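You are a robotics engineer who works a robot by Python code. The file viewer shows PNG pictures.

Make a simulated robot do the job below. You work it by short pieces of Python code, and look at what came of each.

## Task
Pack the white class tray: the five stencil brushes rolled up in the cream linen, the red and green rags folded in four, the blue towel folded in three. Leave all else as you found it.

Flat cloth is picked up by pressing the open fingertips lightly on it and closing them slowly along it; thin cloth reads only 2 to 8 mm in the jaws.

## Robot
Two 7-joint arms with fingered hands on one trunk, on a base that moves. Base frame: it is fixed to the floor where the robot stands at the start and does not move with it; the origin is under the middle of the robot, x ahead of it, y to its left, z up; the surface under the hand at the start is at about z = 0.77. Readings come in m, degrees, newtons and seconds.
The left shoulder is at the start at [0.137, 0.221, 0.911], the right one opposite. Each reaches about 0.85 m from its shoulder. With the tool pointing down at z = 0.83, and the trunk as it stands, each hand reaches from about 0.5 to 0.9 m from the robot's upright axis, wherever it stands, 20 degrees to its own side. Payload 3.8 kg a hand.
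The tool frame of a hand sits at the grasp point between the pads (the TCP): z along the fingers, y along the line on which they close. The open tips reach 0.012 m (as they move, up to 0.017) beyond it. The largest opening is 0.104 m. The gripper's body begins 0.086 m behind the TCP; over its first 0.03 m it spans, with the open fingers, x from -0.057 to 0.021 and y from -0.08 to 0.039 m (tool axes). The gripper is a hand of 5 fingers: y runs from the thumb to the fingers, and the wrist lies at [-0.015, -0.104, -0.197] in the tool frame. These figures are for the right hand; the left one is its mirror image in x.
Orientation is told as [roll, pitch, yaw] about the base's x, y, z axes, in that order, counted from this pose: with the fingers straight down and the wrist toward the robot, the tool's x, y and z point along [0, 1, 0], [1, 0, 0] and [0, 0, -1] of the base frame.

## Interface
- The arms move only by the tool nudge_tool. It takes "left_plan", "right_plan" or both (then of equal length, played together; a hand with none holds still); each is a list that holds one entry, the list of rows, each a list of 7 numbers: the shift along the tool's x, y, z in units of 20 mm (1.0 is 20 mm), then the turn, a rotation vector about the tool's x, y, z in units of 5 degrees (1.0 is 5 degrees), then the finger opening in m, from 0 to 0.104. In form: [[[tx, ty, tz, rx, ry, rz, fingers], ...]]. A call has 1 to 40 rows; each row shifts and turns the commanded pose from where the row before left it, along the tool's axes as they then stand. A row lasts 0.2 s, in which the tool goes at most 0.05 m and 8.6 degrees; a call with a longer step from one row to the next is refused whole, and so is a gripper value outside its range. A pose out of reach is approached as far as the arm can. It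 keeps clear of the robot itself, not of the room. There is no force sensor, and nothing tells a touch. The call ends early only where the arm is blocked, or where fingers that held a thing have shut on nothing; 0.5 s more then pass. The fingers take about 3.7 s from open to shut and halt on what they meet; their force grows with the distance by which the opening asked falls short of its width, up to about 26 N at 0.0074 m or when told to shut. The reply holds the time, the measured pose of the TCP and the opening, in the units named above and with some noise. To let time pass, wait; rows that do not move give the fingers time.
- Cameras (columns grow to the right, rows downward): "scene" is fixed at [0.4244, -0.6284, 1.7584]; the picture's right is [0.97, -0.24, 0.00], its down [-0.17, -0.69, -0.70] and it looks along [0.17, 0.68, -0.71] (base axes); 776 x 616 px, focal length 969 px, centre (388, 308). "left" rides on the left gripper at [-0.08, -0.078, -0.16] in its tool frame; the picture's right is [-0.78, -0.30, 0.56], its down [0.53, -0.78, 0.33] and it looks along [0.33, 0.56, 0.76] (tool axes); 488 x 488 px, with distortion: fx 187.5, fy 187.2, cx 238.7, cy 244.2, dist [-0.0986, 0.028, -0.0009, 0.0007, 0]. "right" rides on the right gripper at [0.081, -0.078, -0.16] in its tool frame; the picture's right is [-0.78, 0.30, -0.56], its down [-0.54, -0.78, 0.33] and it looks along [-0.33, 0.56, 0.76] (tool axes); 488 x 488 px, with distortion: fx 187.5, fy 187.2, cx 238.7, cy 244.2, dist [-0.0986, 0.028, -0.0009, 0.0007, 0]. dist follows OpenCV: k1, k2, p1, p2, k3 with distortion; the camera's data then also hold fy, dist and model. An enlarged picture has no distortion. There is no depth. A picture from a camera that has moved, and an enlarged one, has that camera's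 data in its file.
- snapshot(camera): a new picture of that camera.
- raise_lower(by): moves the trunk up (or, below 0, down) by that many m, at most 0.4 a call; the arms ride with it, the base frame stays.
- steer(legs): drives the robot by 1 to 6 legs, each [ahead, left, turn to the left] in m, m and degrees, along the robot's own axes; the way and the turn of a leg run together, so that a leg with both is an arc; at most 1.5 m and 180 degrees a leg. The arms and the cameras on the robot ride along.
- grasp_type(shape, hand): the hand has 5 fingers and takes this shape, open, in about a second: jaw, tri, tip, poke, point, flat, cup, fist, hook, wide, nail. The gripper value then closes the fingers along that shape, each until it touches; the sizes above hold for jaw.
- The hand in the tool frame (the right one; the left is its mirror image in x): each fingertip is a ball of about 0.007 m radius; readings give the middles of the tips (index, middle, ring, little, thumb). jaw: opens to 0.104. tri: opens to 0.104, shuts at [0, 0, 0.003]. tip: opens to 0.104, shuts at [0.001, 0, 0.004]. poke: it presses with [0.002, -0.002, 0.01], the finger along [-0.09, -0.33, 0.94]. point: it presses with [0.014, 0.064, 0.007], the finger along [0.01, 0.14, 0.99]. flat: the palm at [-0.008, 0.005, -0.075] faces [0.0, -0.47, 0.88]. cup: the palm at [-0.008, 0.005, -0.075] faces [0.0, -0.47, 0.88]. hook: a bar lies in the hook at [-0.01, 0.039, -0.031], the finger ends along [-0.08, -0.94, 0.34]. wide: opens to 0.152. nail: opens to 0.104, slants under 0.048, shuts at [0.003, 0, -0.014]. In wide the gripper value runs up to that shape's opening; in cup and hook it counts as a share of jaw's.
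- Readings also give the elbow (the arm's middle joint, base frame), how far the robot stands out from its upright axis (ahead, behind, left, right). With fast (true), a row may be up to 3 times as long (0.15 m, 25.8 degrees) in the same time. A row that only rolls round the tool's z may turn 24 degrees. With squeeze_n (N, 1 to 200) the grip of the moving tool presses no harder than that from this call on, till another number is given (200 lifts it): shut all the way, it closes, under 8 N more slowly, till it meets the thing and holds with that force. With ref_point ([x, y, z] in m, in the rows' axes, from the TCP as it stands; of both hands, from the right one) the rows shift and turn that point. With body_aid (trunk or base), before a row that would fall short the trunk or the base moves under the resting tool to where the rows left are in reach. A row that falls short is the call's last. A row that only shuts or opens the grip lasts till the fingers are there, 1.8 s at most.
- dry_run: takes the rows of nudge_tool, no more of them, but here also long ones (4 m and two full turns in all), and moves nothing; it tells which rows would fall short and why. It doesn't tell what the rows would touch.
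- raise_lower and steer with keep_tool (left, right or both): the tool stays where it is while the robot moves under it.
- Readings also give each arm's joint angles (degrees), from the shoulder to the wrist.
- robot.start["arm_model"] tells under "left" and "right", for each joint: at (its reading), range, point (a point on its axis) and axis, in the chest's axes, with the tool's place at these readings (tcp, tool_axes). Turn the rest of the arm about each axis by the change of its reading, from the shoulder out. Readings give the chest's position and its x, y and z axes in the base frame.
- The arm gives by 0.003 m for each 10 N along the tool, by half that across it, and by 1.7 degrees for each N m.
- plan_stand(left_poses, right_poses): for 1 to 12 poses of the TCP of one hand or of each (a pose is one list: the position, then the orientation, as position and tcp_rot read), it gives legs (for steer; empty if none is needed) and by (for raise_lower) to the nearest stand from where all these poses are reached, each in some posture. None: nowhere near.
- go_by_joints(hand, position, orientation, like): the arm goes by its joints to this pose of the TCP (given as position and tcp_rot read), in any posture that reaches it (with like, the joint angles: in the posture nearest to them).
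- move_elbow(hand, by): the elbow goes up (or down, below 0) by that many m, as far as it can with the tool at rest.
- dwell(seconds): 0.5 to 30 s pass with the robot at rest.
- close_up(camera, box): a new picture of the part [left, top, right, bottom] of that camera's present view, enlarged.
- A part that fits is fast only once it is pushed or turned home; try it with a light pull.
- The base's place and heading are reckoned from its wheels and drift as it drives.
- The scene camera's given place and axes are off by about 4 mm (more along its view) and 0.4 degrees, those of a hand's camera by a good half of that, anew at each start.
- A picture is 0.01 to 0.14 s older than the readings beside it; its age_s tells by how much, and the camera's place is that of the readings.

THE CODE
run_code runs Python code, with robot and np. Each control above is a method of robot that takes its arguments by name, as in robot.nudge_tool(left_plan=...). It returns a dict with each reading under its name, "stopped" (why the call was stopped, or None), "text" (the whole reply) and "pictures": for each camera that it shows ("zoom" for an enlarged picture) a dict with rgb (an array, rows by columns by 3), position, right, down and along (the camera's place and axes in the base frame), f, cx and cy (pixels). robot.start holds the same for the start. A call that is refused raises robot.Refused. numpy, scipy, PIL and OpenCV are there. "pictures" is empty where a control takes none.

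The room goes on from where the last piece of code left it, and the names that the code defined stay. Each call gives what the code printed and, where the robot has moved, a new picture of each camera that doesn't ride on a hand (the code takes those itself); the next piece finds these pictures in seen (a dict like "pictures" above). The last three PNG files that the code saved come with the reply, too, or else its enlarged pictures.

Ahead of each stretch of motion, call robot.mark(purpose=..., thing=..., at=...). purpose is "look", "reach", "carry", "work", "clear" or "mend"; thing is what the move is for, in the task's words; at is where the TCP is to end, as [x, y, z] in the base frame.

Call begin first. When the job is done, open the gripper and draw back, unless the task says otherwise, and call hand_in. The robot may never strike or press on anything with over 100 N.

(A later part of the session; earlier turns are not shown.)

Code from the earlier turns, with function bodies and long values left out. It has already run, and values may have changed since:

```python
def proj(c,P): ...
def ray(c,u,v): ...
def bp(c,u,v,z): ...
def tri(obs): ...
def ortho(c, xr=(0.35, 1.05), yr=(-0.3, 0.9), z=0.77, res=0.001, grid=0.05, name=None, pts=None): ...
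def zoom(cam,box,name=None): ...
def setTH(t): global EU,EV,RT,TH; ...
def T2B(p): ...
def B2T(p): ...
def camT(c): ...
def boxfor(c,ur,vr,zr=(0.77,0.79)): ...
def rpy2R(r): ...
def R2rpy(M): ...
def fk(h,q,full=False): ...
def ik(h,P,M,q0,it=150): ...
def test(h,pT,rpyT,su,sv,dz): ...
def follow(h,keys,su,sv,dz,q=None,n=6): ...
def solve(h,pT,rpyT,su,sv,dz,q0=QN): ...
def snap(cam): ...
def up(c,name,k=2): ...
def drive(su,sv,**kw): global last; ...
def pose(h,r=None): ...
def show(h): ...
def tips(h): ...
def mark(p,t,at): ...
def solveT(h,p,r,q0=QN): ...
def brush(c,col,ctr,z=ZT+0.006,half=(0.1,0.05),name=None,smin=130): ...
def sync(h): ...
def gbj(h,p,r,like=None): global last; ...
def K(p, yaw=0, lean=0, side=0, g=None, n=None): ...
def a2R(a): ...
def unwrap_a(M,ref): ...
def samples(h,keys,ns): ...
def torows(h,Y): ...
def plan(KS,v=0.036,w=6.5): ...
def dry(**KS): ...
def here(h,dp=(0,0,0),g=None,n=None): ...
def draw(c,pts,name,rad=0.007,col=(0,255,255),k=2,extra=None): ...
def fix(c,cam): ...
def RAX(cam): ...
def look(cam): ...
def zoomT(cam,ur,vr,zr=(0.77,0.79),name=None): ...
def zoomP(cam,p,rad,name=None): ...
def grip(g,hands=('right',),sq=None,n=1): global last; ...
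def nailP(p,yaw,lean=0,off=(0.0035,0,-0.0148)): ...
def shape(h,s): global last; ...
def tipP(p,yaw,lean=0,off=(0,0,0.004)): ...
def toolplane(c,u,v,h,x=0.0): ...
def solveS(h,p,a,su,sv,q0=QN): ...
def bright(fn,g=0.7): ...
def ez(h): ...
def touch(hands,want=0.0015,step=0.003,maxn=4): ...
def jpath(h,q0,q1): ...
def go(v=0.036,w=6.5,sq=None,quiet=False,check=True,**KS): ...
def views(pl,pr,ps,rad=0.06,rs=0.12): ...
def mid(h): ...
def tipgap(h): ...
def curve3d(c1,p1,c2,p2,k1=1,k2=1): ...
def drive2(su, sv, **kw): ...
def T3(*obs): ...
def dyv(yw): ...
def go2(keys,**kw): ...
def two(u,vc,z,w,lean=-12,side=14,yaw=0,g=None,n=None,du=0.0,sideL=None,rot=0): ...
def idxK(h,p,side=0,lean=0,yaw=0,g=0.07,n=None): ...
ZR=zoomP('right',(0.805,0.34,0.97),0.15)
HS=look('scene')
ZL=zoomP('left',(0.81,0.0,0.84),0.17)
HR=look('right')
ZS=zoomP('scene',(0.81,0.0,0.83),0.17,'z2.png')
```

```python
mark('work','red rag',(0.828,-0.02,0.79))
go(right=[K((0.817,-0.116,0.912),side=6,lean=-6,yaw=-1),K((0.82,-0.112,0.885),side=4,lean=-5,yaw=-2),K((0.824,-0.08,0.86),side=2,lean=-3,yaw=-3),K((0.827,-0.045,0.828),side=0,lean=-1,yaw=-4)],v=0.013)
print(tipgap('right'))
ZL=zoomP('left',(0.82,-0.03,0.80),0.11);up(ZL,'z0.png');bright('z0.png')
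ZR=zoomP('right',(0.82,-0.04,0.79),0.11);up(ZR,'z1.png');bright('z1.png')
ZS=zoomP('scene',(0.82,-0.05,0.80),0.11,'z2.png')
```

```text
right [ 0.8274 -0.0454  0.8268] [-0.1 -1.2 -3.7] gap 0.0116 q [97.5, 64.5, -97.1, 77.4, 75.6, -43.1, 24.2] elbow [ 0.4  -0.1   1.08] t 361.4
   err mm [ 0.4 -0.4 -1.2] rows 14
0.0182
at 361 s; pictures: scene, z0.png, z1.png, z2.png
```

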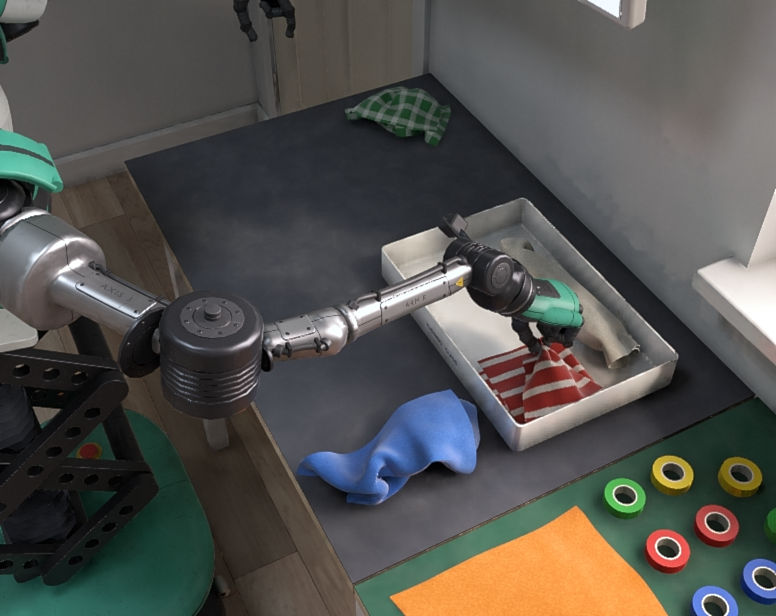

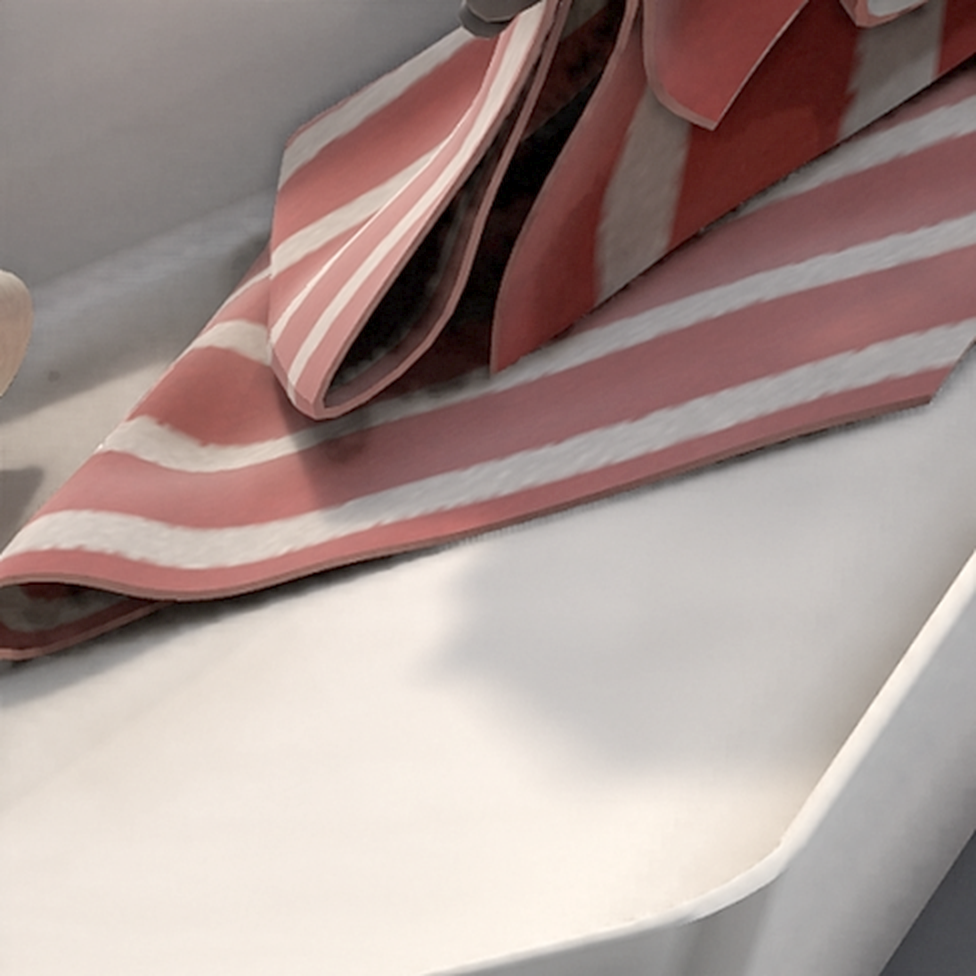

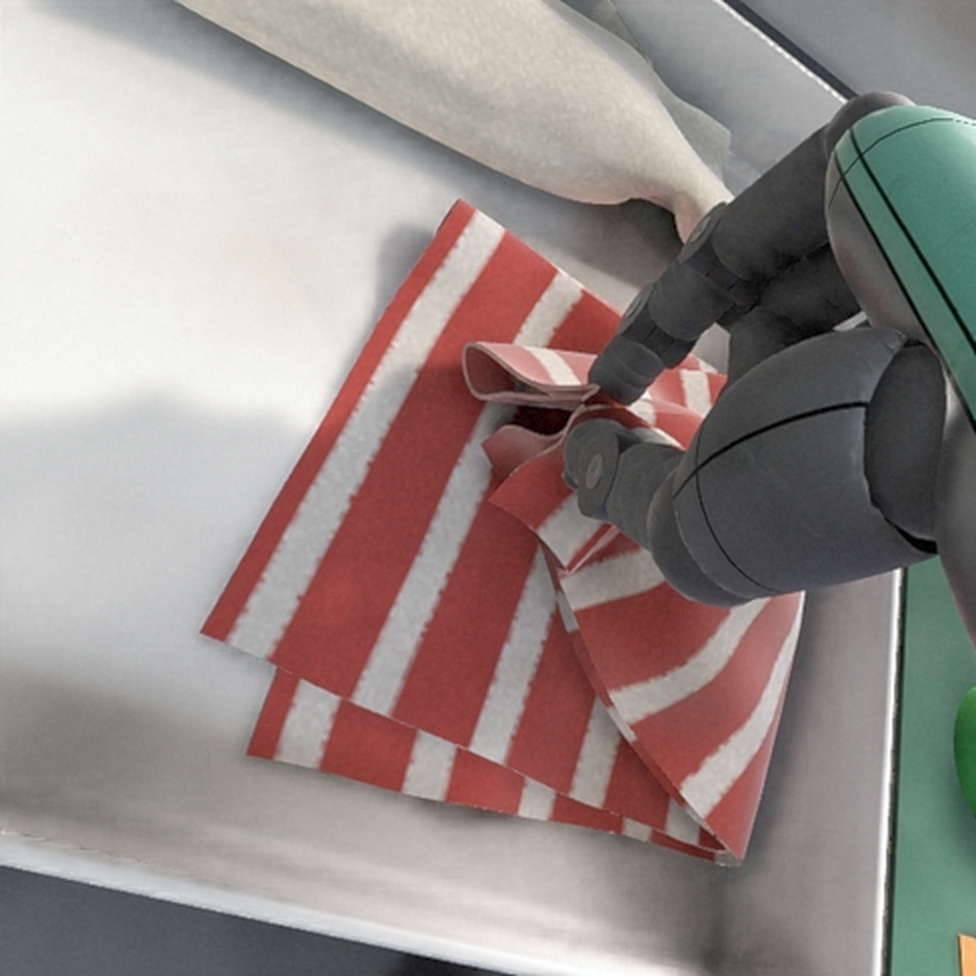

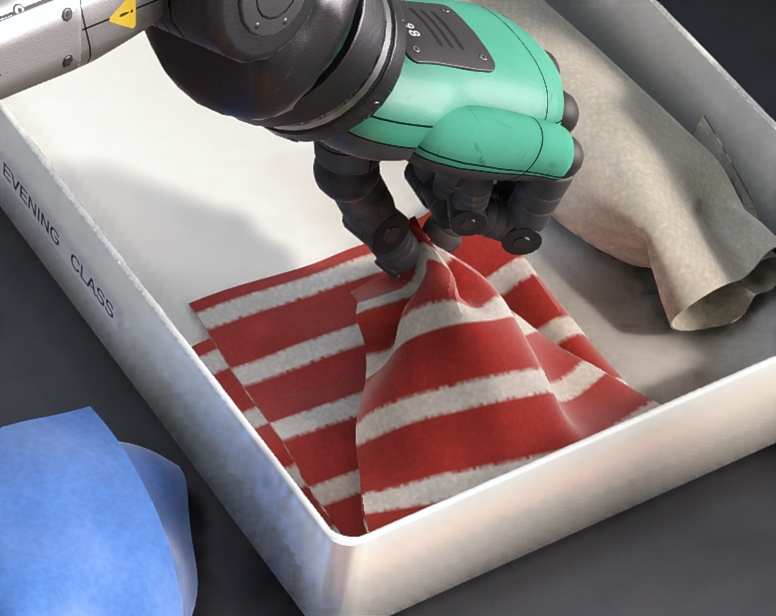

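```python
for nm,uv,z in [('crease near',(740,862),0.778),('c',(200,633),0.774),('b',(247,755),0.772),('far hem',(460,198),0.787)]:
    print(nm,bp(ZR,uv[0]/2,uv[1]/2,z).round(3))
print('far leg',*T3((ZL,318,412,2),(ZR,470,385,2)))
print('near leg',*T3((ZL,495,375,2),(ZR,484,442,2)))
print('a',*T3((ZL,712,128,2),(ZR,489,503,2),(ZS,352,291,1)))
print('c',*T3((ZL,932,403,2),(ZR,200,633,2),(ZS,189,304,1)))
print(mid('right'))
ZR2=zoomP('right',mid('right'),0.05);up(ZR2,'z1.png');bright('z1.png')
ZL2=zoomP('left',mid('right')+(0,0.01,-0.015),0.07);up(ZL2,'z0.png');bright('z0.png')
```

```text
crease near [ 0.757 -0.142  0.778]
c [0.767 0.006 0.774]
b [ 0.75  -0.013  0.772]
far hem [ 0.884 -0.004  0.787]
far leg [ 0.8443 -0.0241  0.7904] [0.0084 0.0084]
near leg [ 0.8298 -0.0349  0.7841] [0.0036 0.0036]
a [ 0.8113 -0.0361  0.8029] [0.0041 0.0047 0.0018]
c [0.7701 0.0047 0.7767] [0.0029 0.0035 0.002 ]
[ 0.82852835 -0.04419565  0.82361947]
at 361 s; pictures: z1.png, z0.png
```

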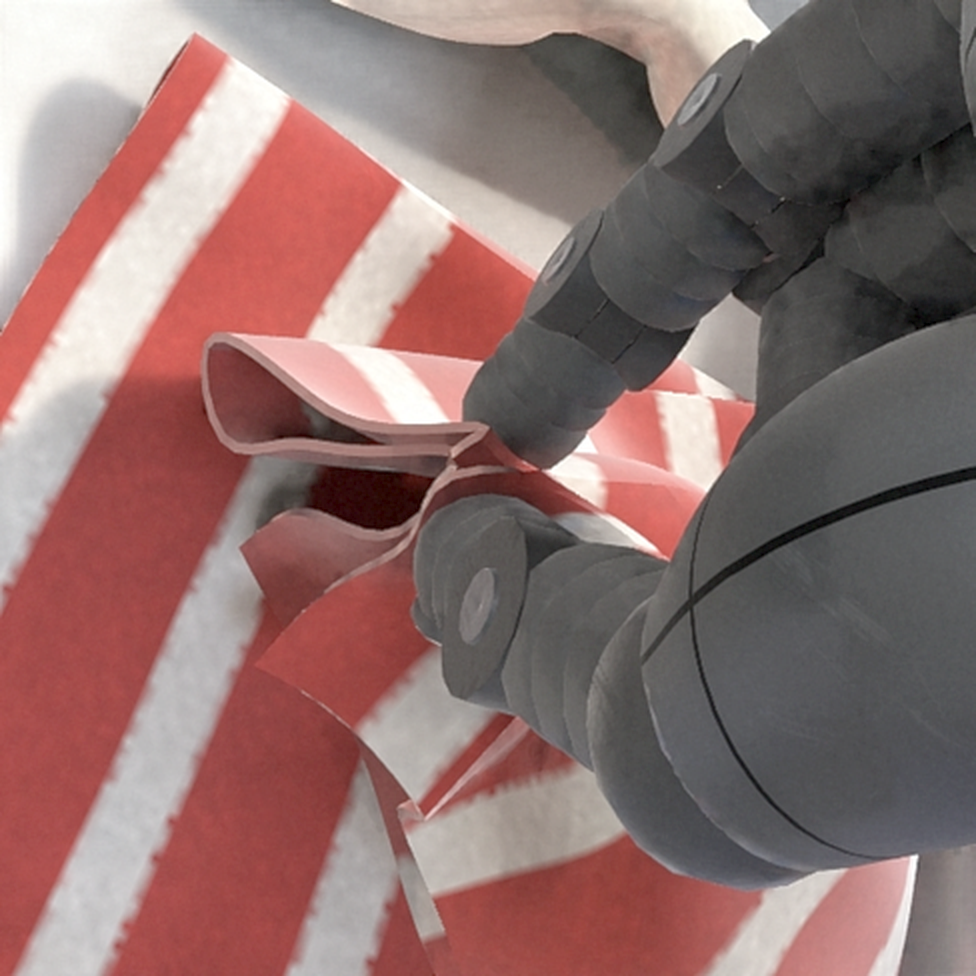

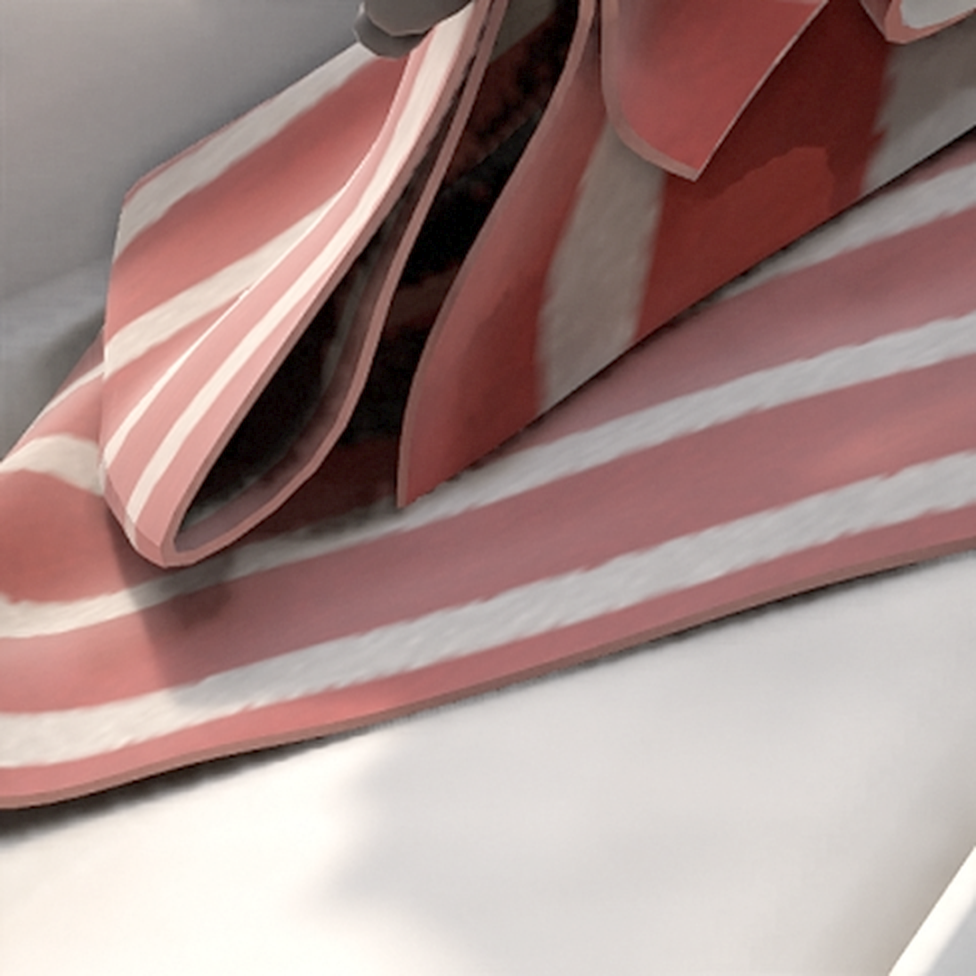

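```python
go(right=[K((0.825,-0.036,0.822),side=3,lean=0,yaw=-4,n=2),K((0.828,-0.022,0.806),side=8,lean=0,yaw=-4,n=4)])
ZR2=zoomP('right',mid('right'),0.08);up(ZR2,'z1.png');bright('z1.png')
ZL2=zoomP('left',mid('right')+(0,0.01,-0.0),0.1);up(ZL2,'z0.png');bright('z0.png')
ZS=zoomP('scene',(0.82,-0.05,0.80),0.10,'z2.png')
```

```text
right [ 0.8281 -0.0215  0.8056] [ 7.9 -0.1 -4.2] gap 0.0116 q [93.3, 63.1, -95.2, 74.8, 84.2, -39.4, 21.6] elbow [ 0.4  -0.09  1.07] t 362.9
   err mm [ 0.1  0.5 -0.4] rows 6
at 363 s; pictures: scene, z1.png, z0.png, z2.png
```

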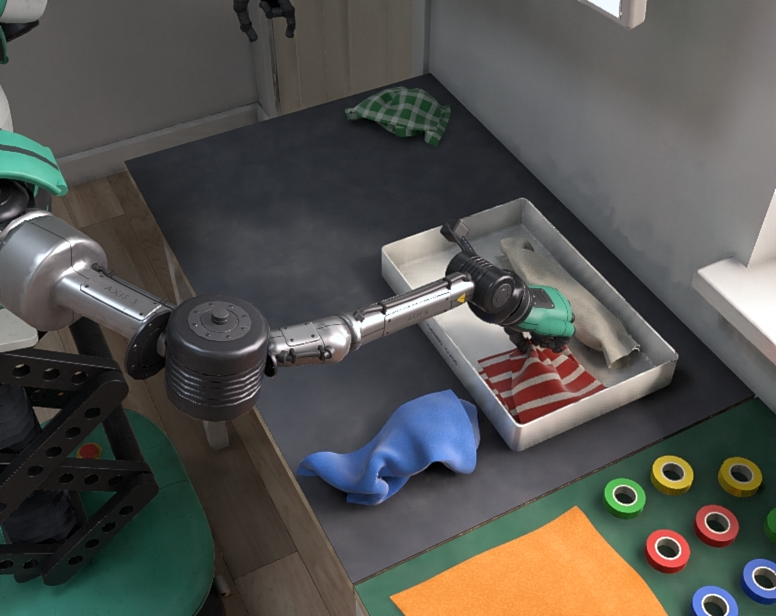

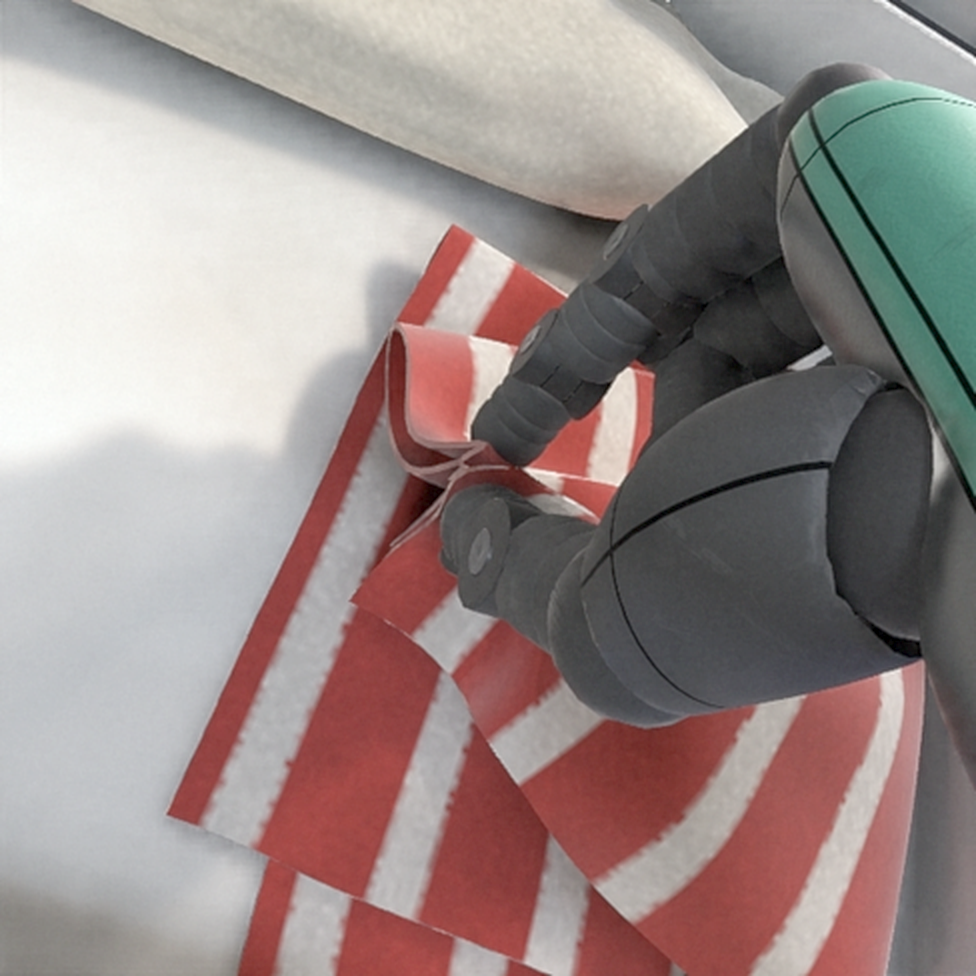

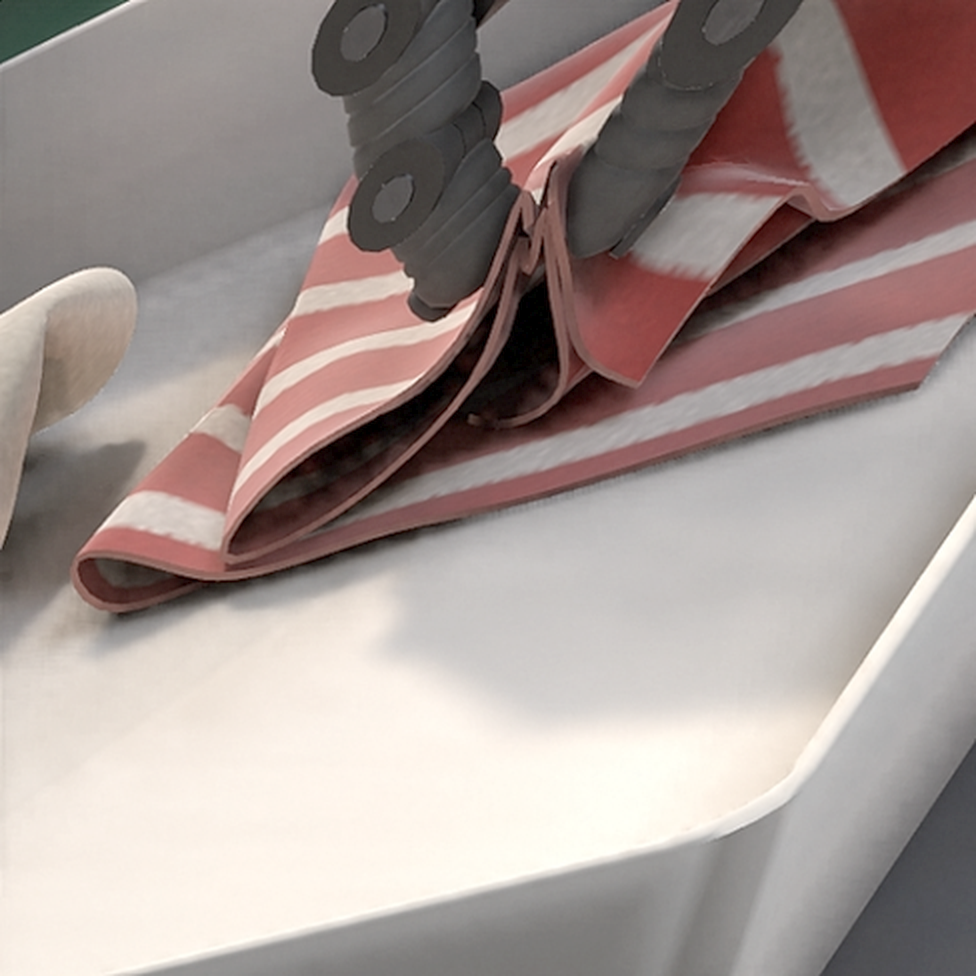

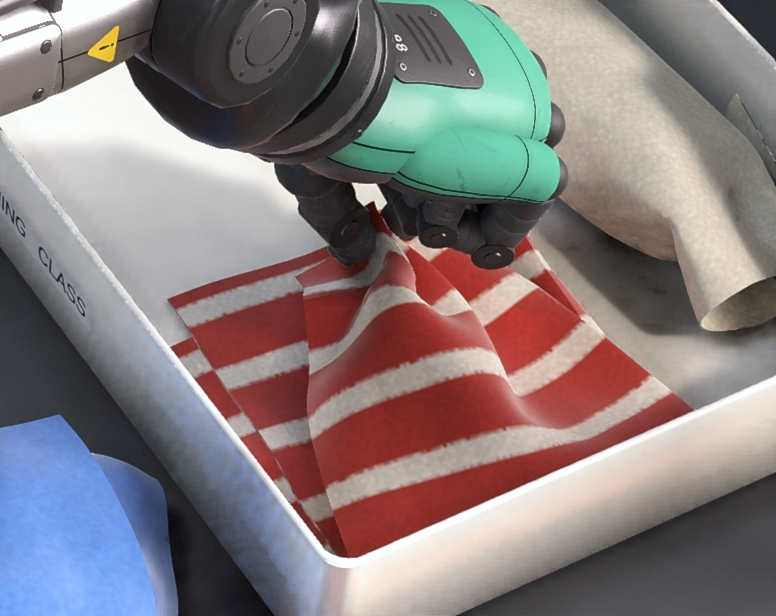

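```python
go(right=[K((0.842,-0.023,0.812),side=8,lean=6,yaw=-3,n=2),K((0.861,-0.025,0.807),side=8,lean=8,yaw=-3,n=3)])
ZR2=zoomP('right',mid('right')+(-0.02,0,0),0.08);up(ZR2,'z1.png');bright('z1.png')
ZL2=zoomP('left',(0.83,-0.01,0.80),0.1);up(ZL2,'z0.png');bright('z0.png')
```

```text
right [ 0.8611 -0.0244  0.8068] [ 8.   7.9 -2.9] gap 0.0116 q [93.1, 48.8, -91.5, 51.0, 95.7, -50.9, 5.9] elbow [ 0.46 -0.04  1.07] t 364.5
   err mm [ 0.1  0.6 -0.2] rows 5
at 365 s; pictures: scene, z1.png, z0.png
```

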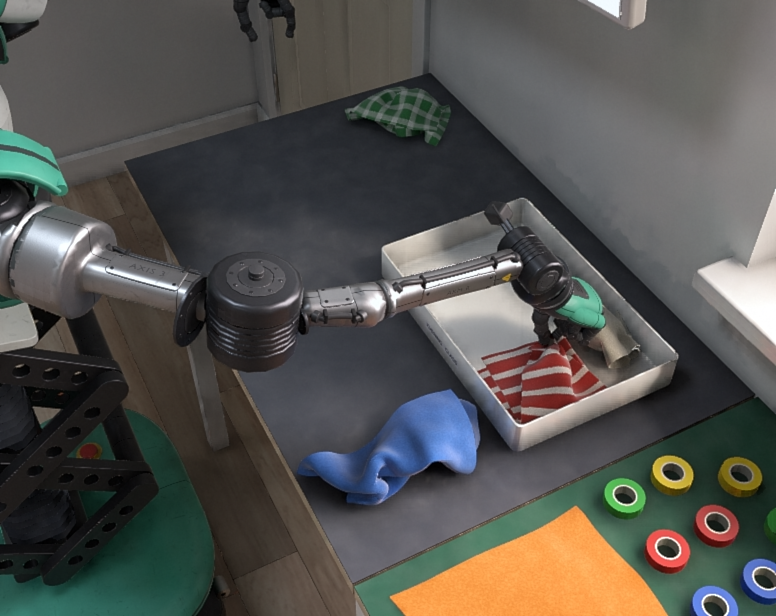

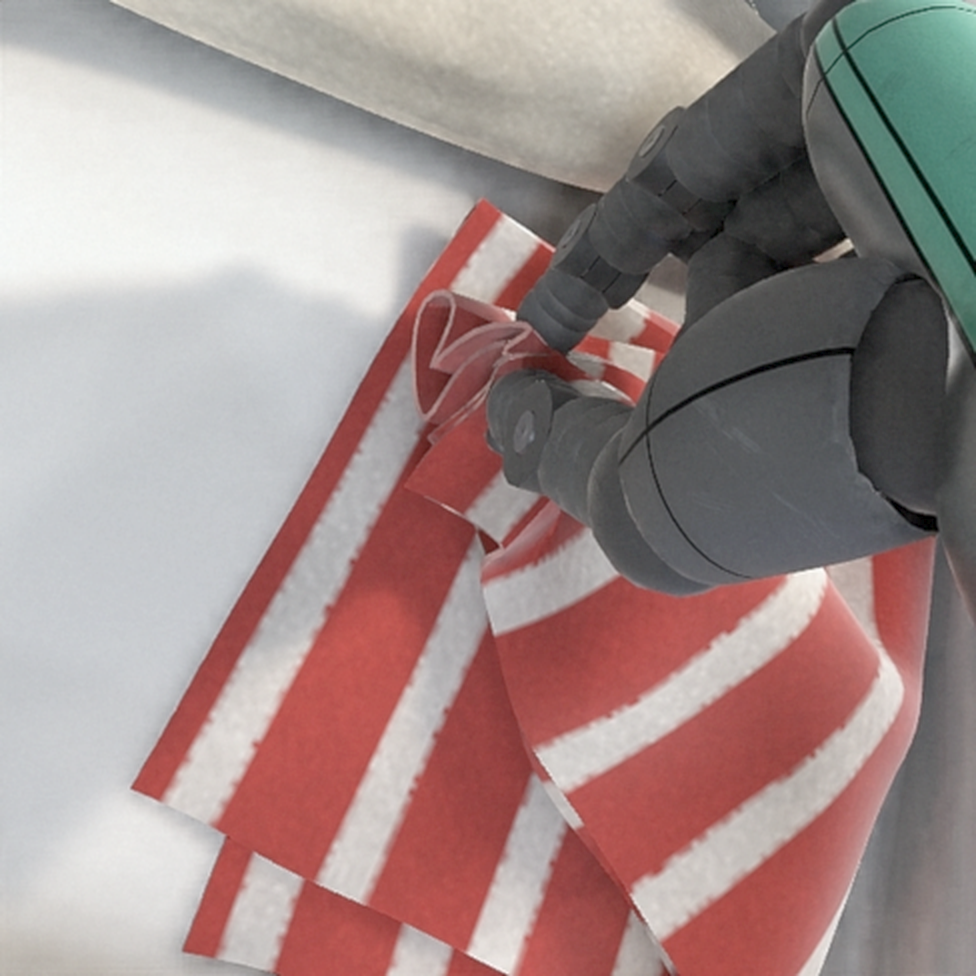

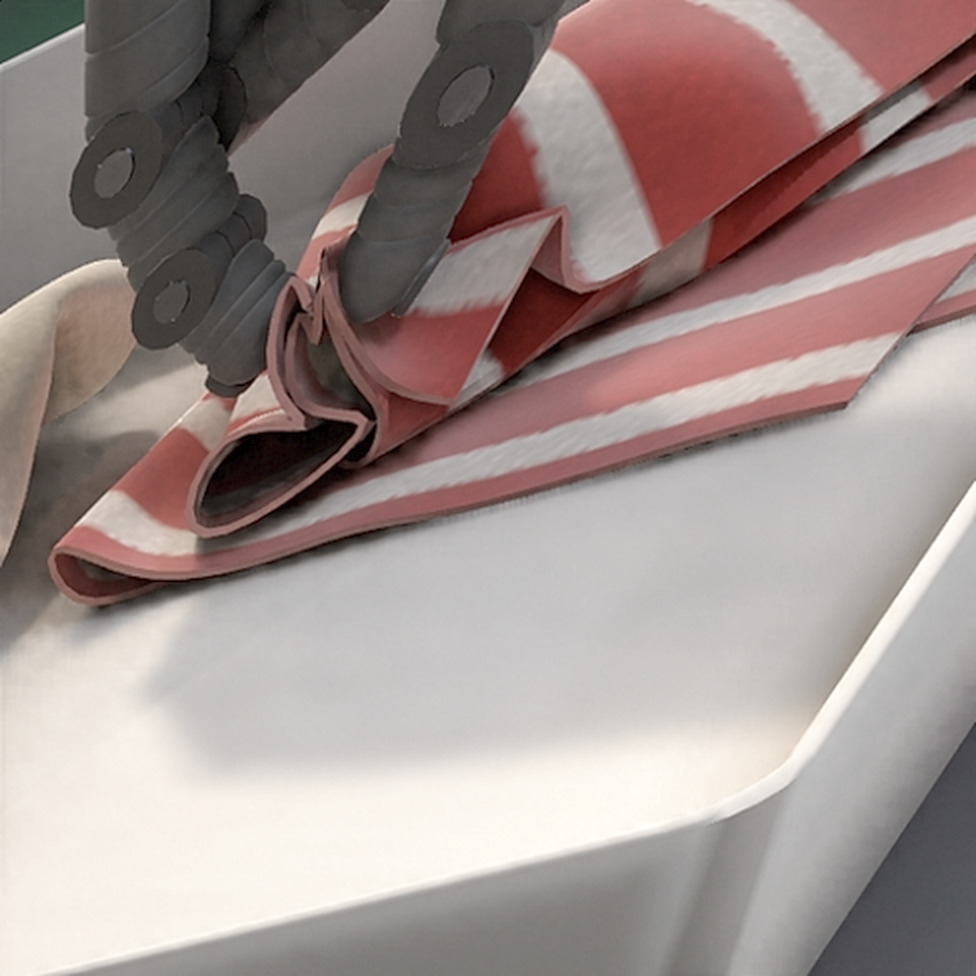

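```python
go(right=[K((0.869,-0.025,0.809),side=8,lean=8,yaw=-3,n=2),K((0.878,-0.026,0.800),side=8,lean=6,yaw=-3,n=3)])
ZR2=zoomP('right',mid('right')+(-0.02,0,0),0.07);up(ZR2,'z1.png');bright('z1.png')
ZL2=zoomP('left',(0.85,-0.01,0.795),0.09);up(ZL2,'z0.png');bright('z0.png')
```

```text
right [ 0.8784 -0.0252  0.7994] [ 8.   6.1 -2.7] gap 0.0116 q [91.5, 44.8, -89.7, 44.2, 97.0, -49.1, 1.9] elbow [ 0.47 -0.03  1.06] t 366.0
   err mm [ 0.4  0.8 -0.6] rows 5
at 366 s; pictures: scene, z1.png, z0.png
```

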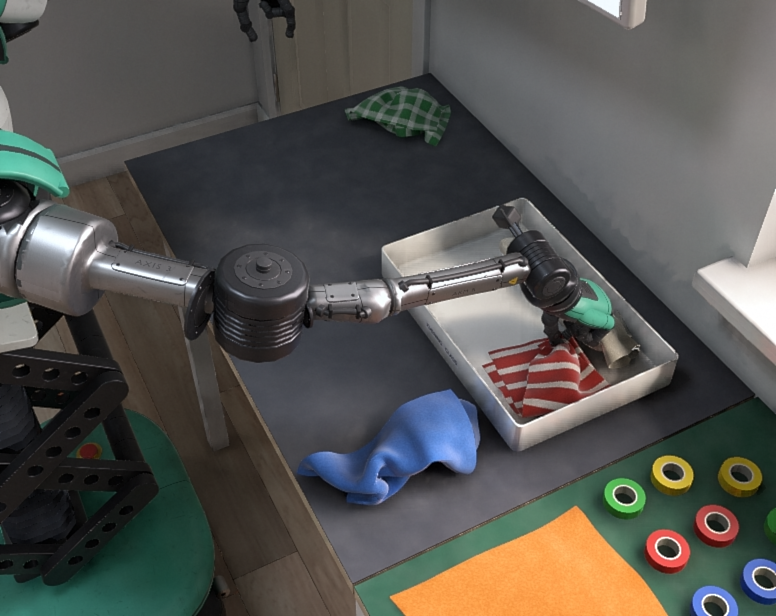

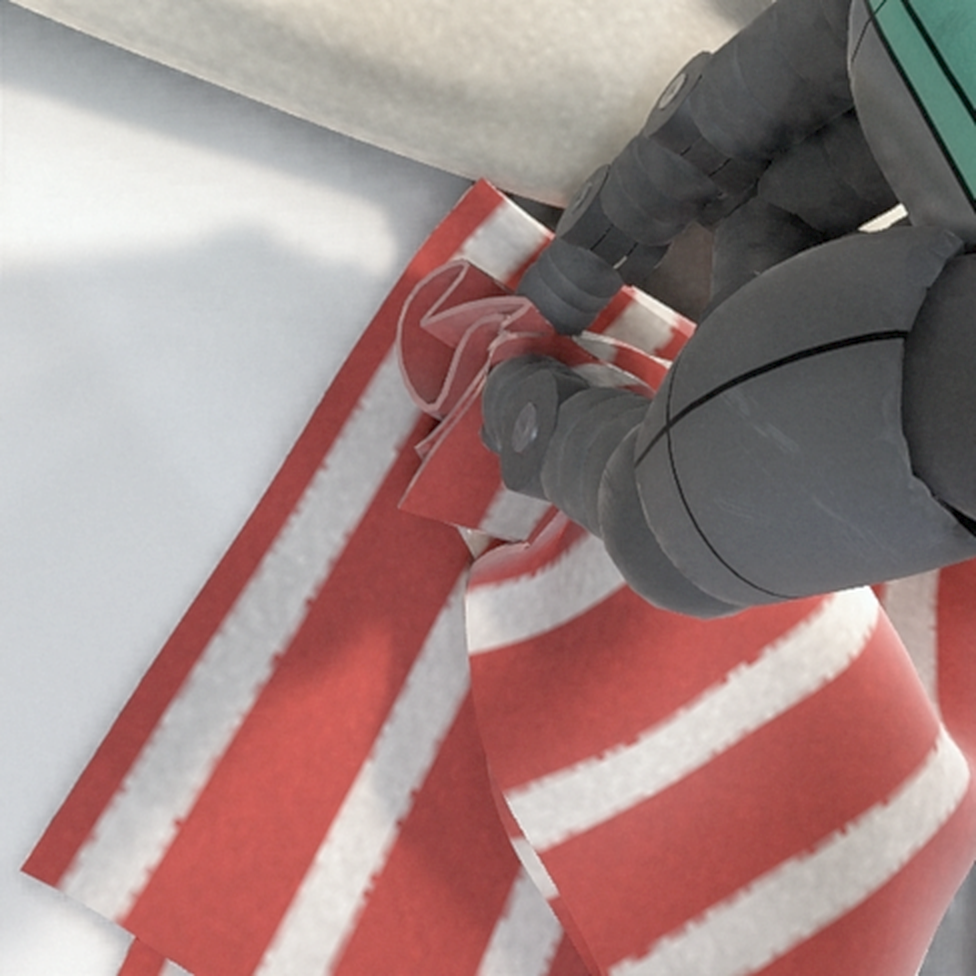

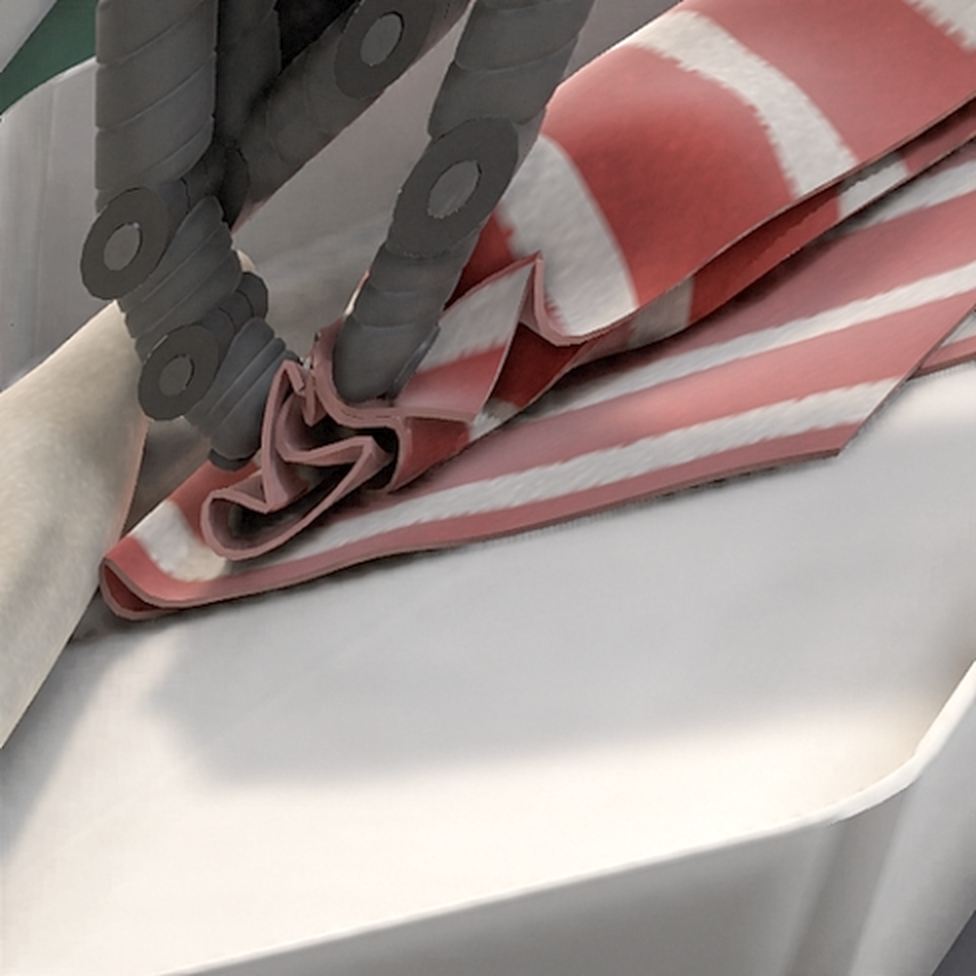

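```python
go(right=[K((0.862,-0.024,0.812),side=2,lean=13,yaw=-3,n=2),K((0.835,-0.022,0.811),side=-6,lean=22,yaw=-3,n=3),K((0.826,-0.021,0.803),side=-8,lean=24,yaw=-3,n=2)])
ZR2=zoomP('right',mid('right')+(-0.01,0,0),0.08);up(ZR2,'z1.png');bright('z1.png')
ZL2=zoomP('left',(0.83,-0.01,0.795),0.09);up(ZL2,'z0.png');bright('z0.png')
```

```text
right [ 0.8261 -0.0212  0.8027] [-7.8 24.2 -3. ] gap 0.0112 q [99.1, 39.9, -101.5, 46.0, 89.1, -67.6, 6.9] elbow [ 0.49 -0.01  1.08] t 367.8
   err mm [ 0.1 -0.2 -0.3] rows 7
at 368 s; pictures: scene, z1.png, z0.png
```

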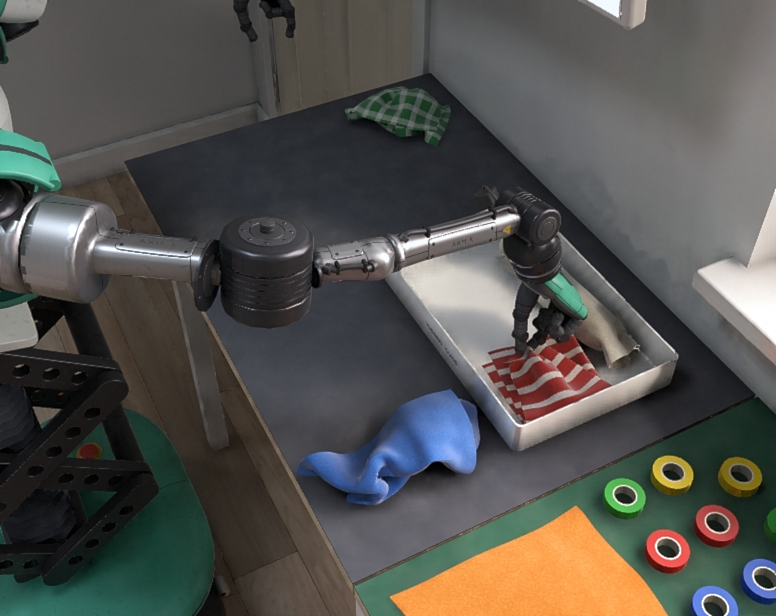

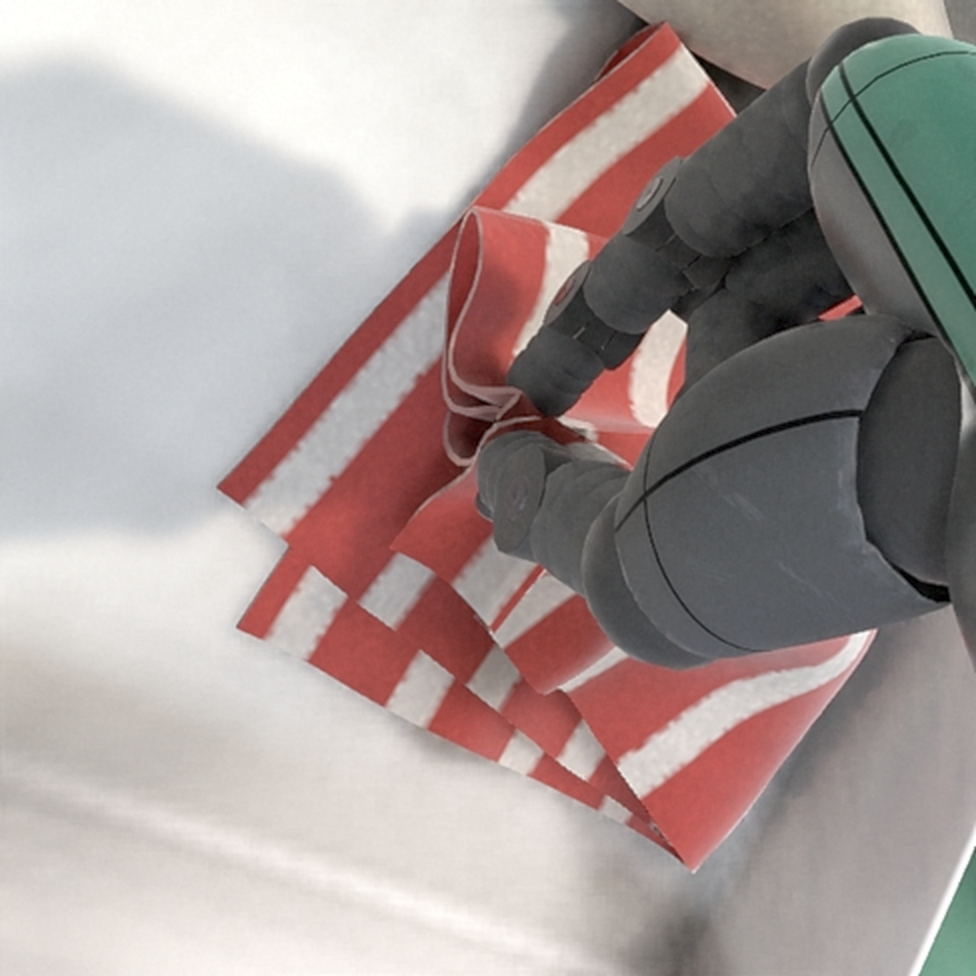

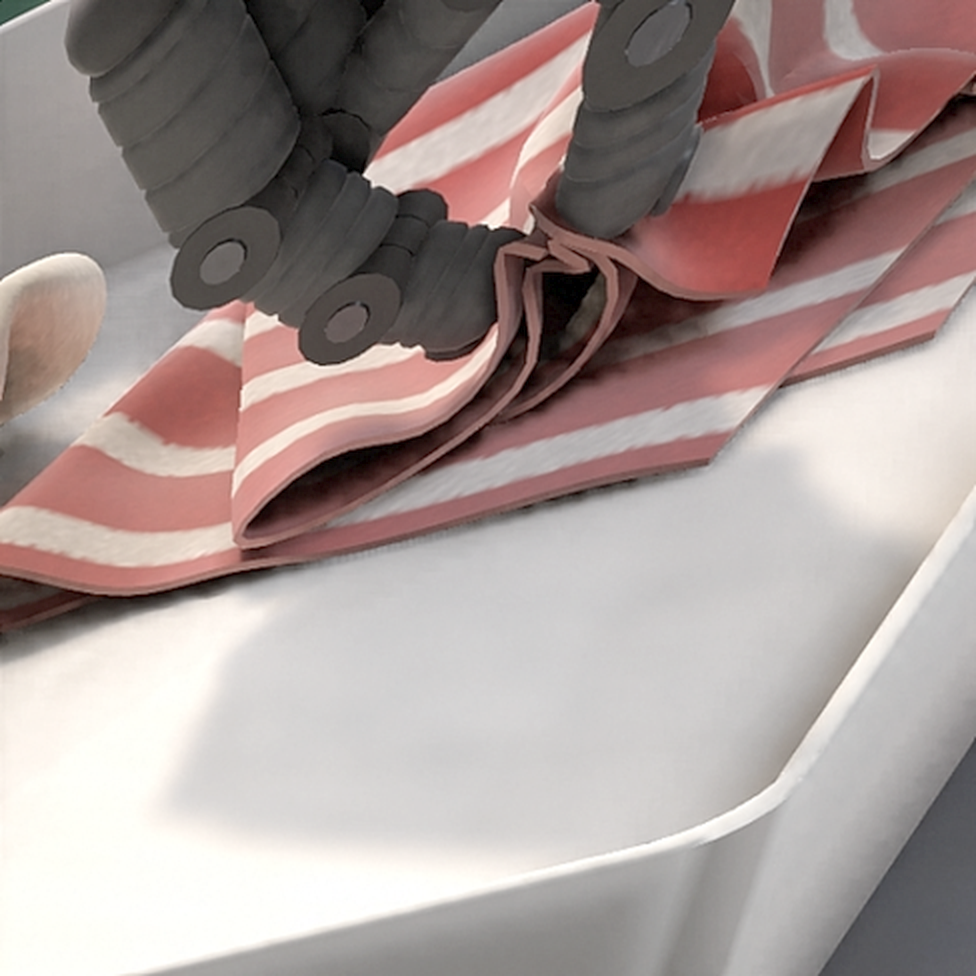

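```python
for nm,uv,z in [('far hem',(667,22),0.787),('c',(217,487),0.774),('b',(237,627),0.772),('crease near',(695,872),0.778),('far leg',(474,208),0.785)]:
    print(nm,bp(ZR2,uv[0]/2,uv[1]/2,z).round(3))
```

```text
far hem [ 0.906 -0.01   0.787]
c [0.789 0.012 0.774]
b [ 0.769 -0.006  0.772]
crease near [ 0.762 -0.13   0.778]
far leg [0.854 0.003 0.785]
at 368 s; pictures: none, as the robot has not moved
```

```python
go(right=[K((0.832,-0.03,0.826),side=-6,lean=20,yaw=-6,n=3),K((0.843,-0.04,0.832),side=-6,lean=12,yaw=-9,n=2),K((0.848,-0.039,0.822),side=-6,lean=10,yaw=-10,n=2)])
ZR2=zoomP('right',mid('right')+(-0.0,0,-0.01),0.08);up(ZR2,'z1.png');bright('z1.png')
ZL2=zoomP('left',(0.84,-0.02,0.80),0.1);up(ZL2,'z0.png');bright('z0.png')
```

```text
right [ 0.8482 -0.0388  0.8213] [-5.9 10.2 -9.6] gap 0.0095 q [100.7, 49.1, -101.0, 59.2, 79.9, -56.6, 22.6] elbow [ 0.46 -0.05  1.09] t 369.7
   err mm [ 0.2  0.2 -0.7] rows 7
at 370 s; pictures: scene, z1.png, z0.png
```

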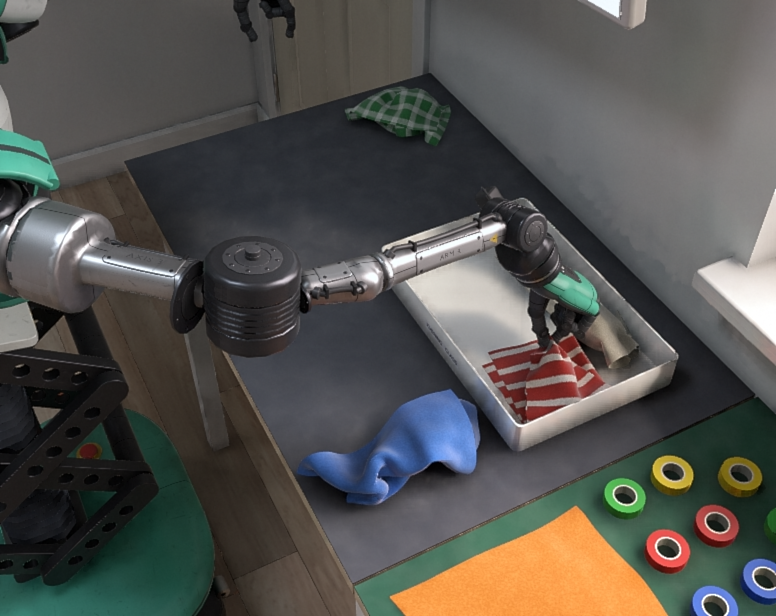

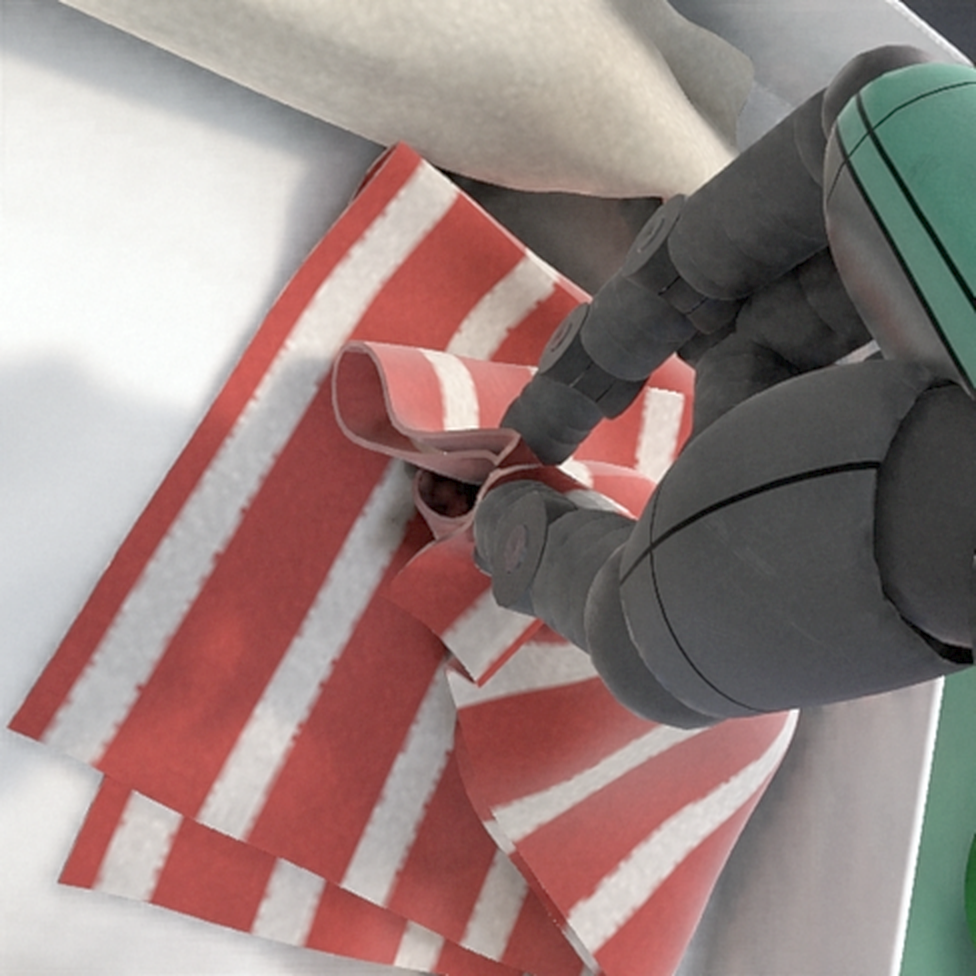

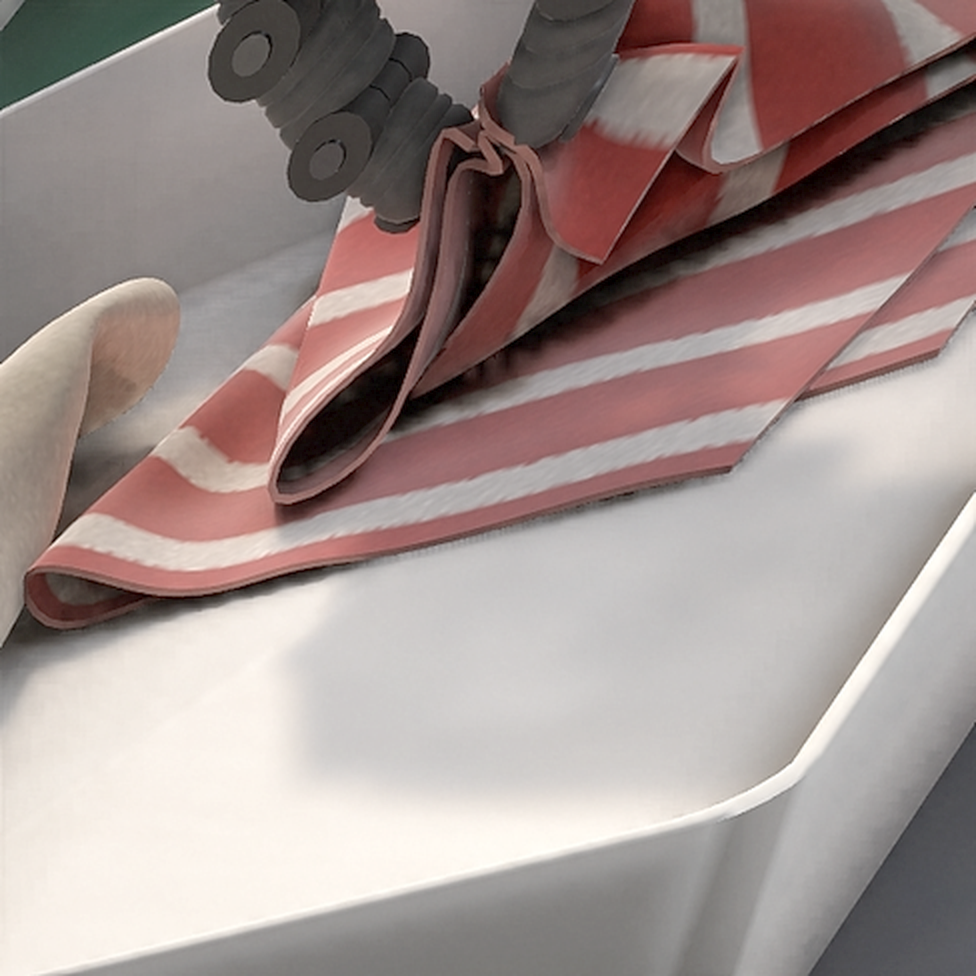

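```python
mark('clear','red rag',(0.83,0.02,0.83))
go(right=[K((0.849,-0.038,0.819),side=-6,lean=9,yaw=-10,g=0.012,n=2),K((0.849,-0.036,0.819),side=-6,lean=8,yaw=-10,g=0.03,n=3),K((0.845,-0.005,0.828),side=-14,lean=6,yaw=-8,g=0.04,n=2),K((0.83,0.03,0.83),side=-28,lean=6,yaw=-6,g=0.05,n=2)])
ZR2=zoomP('right',(0.83,-0.05,0.79),0.09);up(ZR2,'z1.png');bright('z1.png')
ZL2=zoomP('left',(0.84,-0.02,0.80),0.1);up(ZL2,'z0.png');bright('z0.png')
ZS=zoomP('scene',(0.82,-0.05,0.80),0.10,'z2.png')
```

```text
right [0.8306 0.0303 0.8294] [-27.7   5.7  -5.9] gap 0.0479 q [106.6, 44.8, -110.8, 79.7, 54.7, -67.6, 43.0] elbow [ 0.47 -0.03  1.11] t 372.2
   err mm [ 0.6  0.3 -0.6] rows 10
at 372 s; pictures: scene, z1.png, z0.png, z2.png
```

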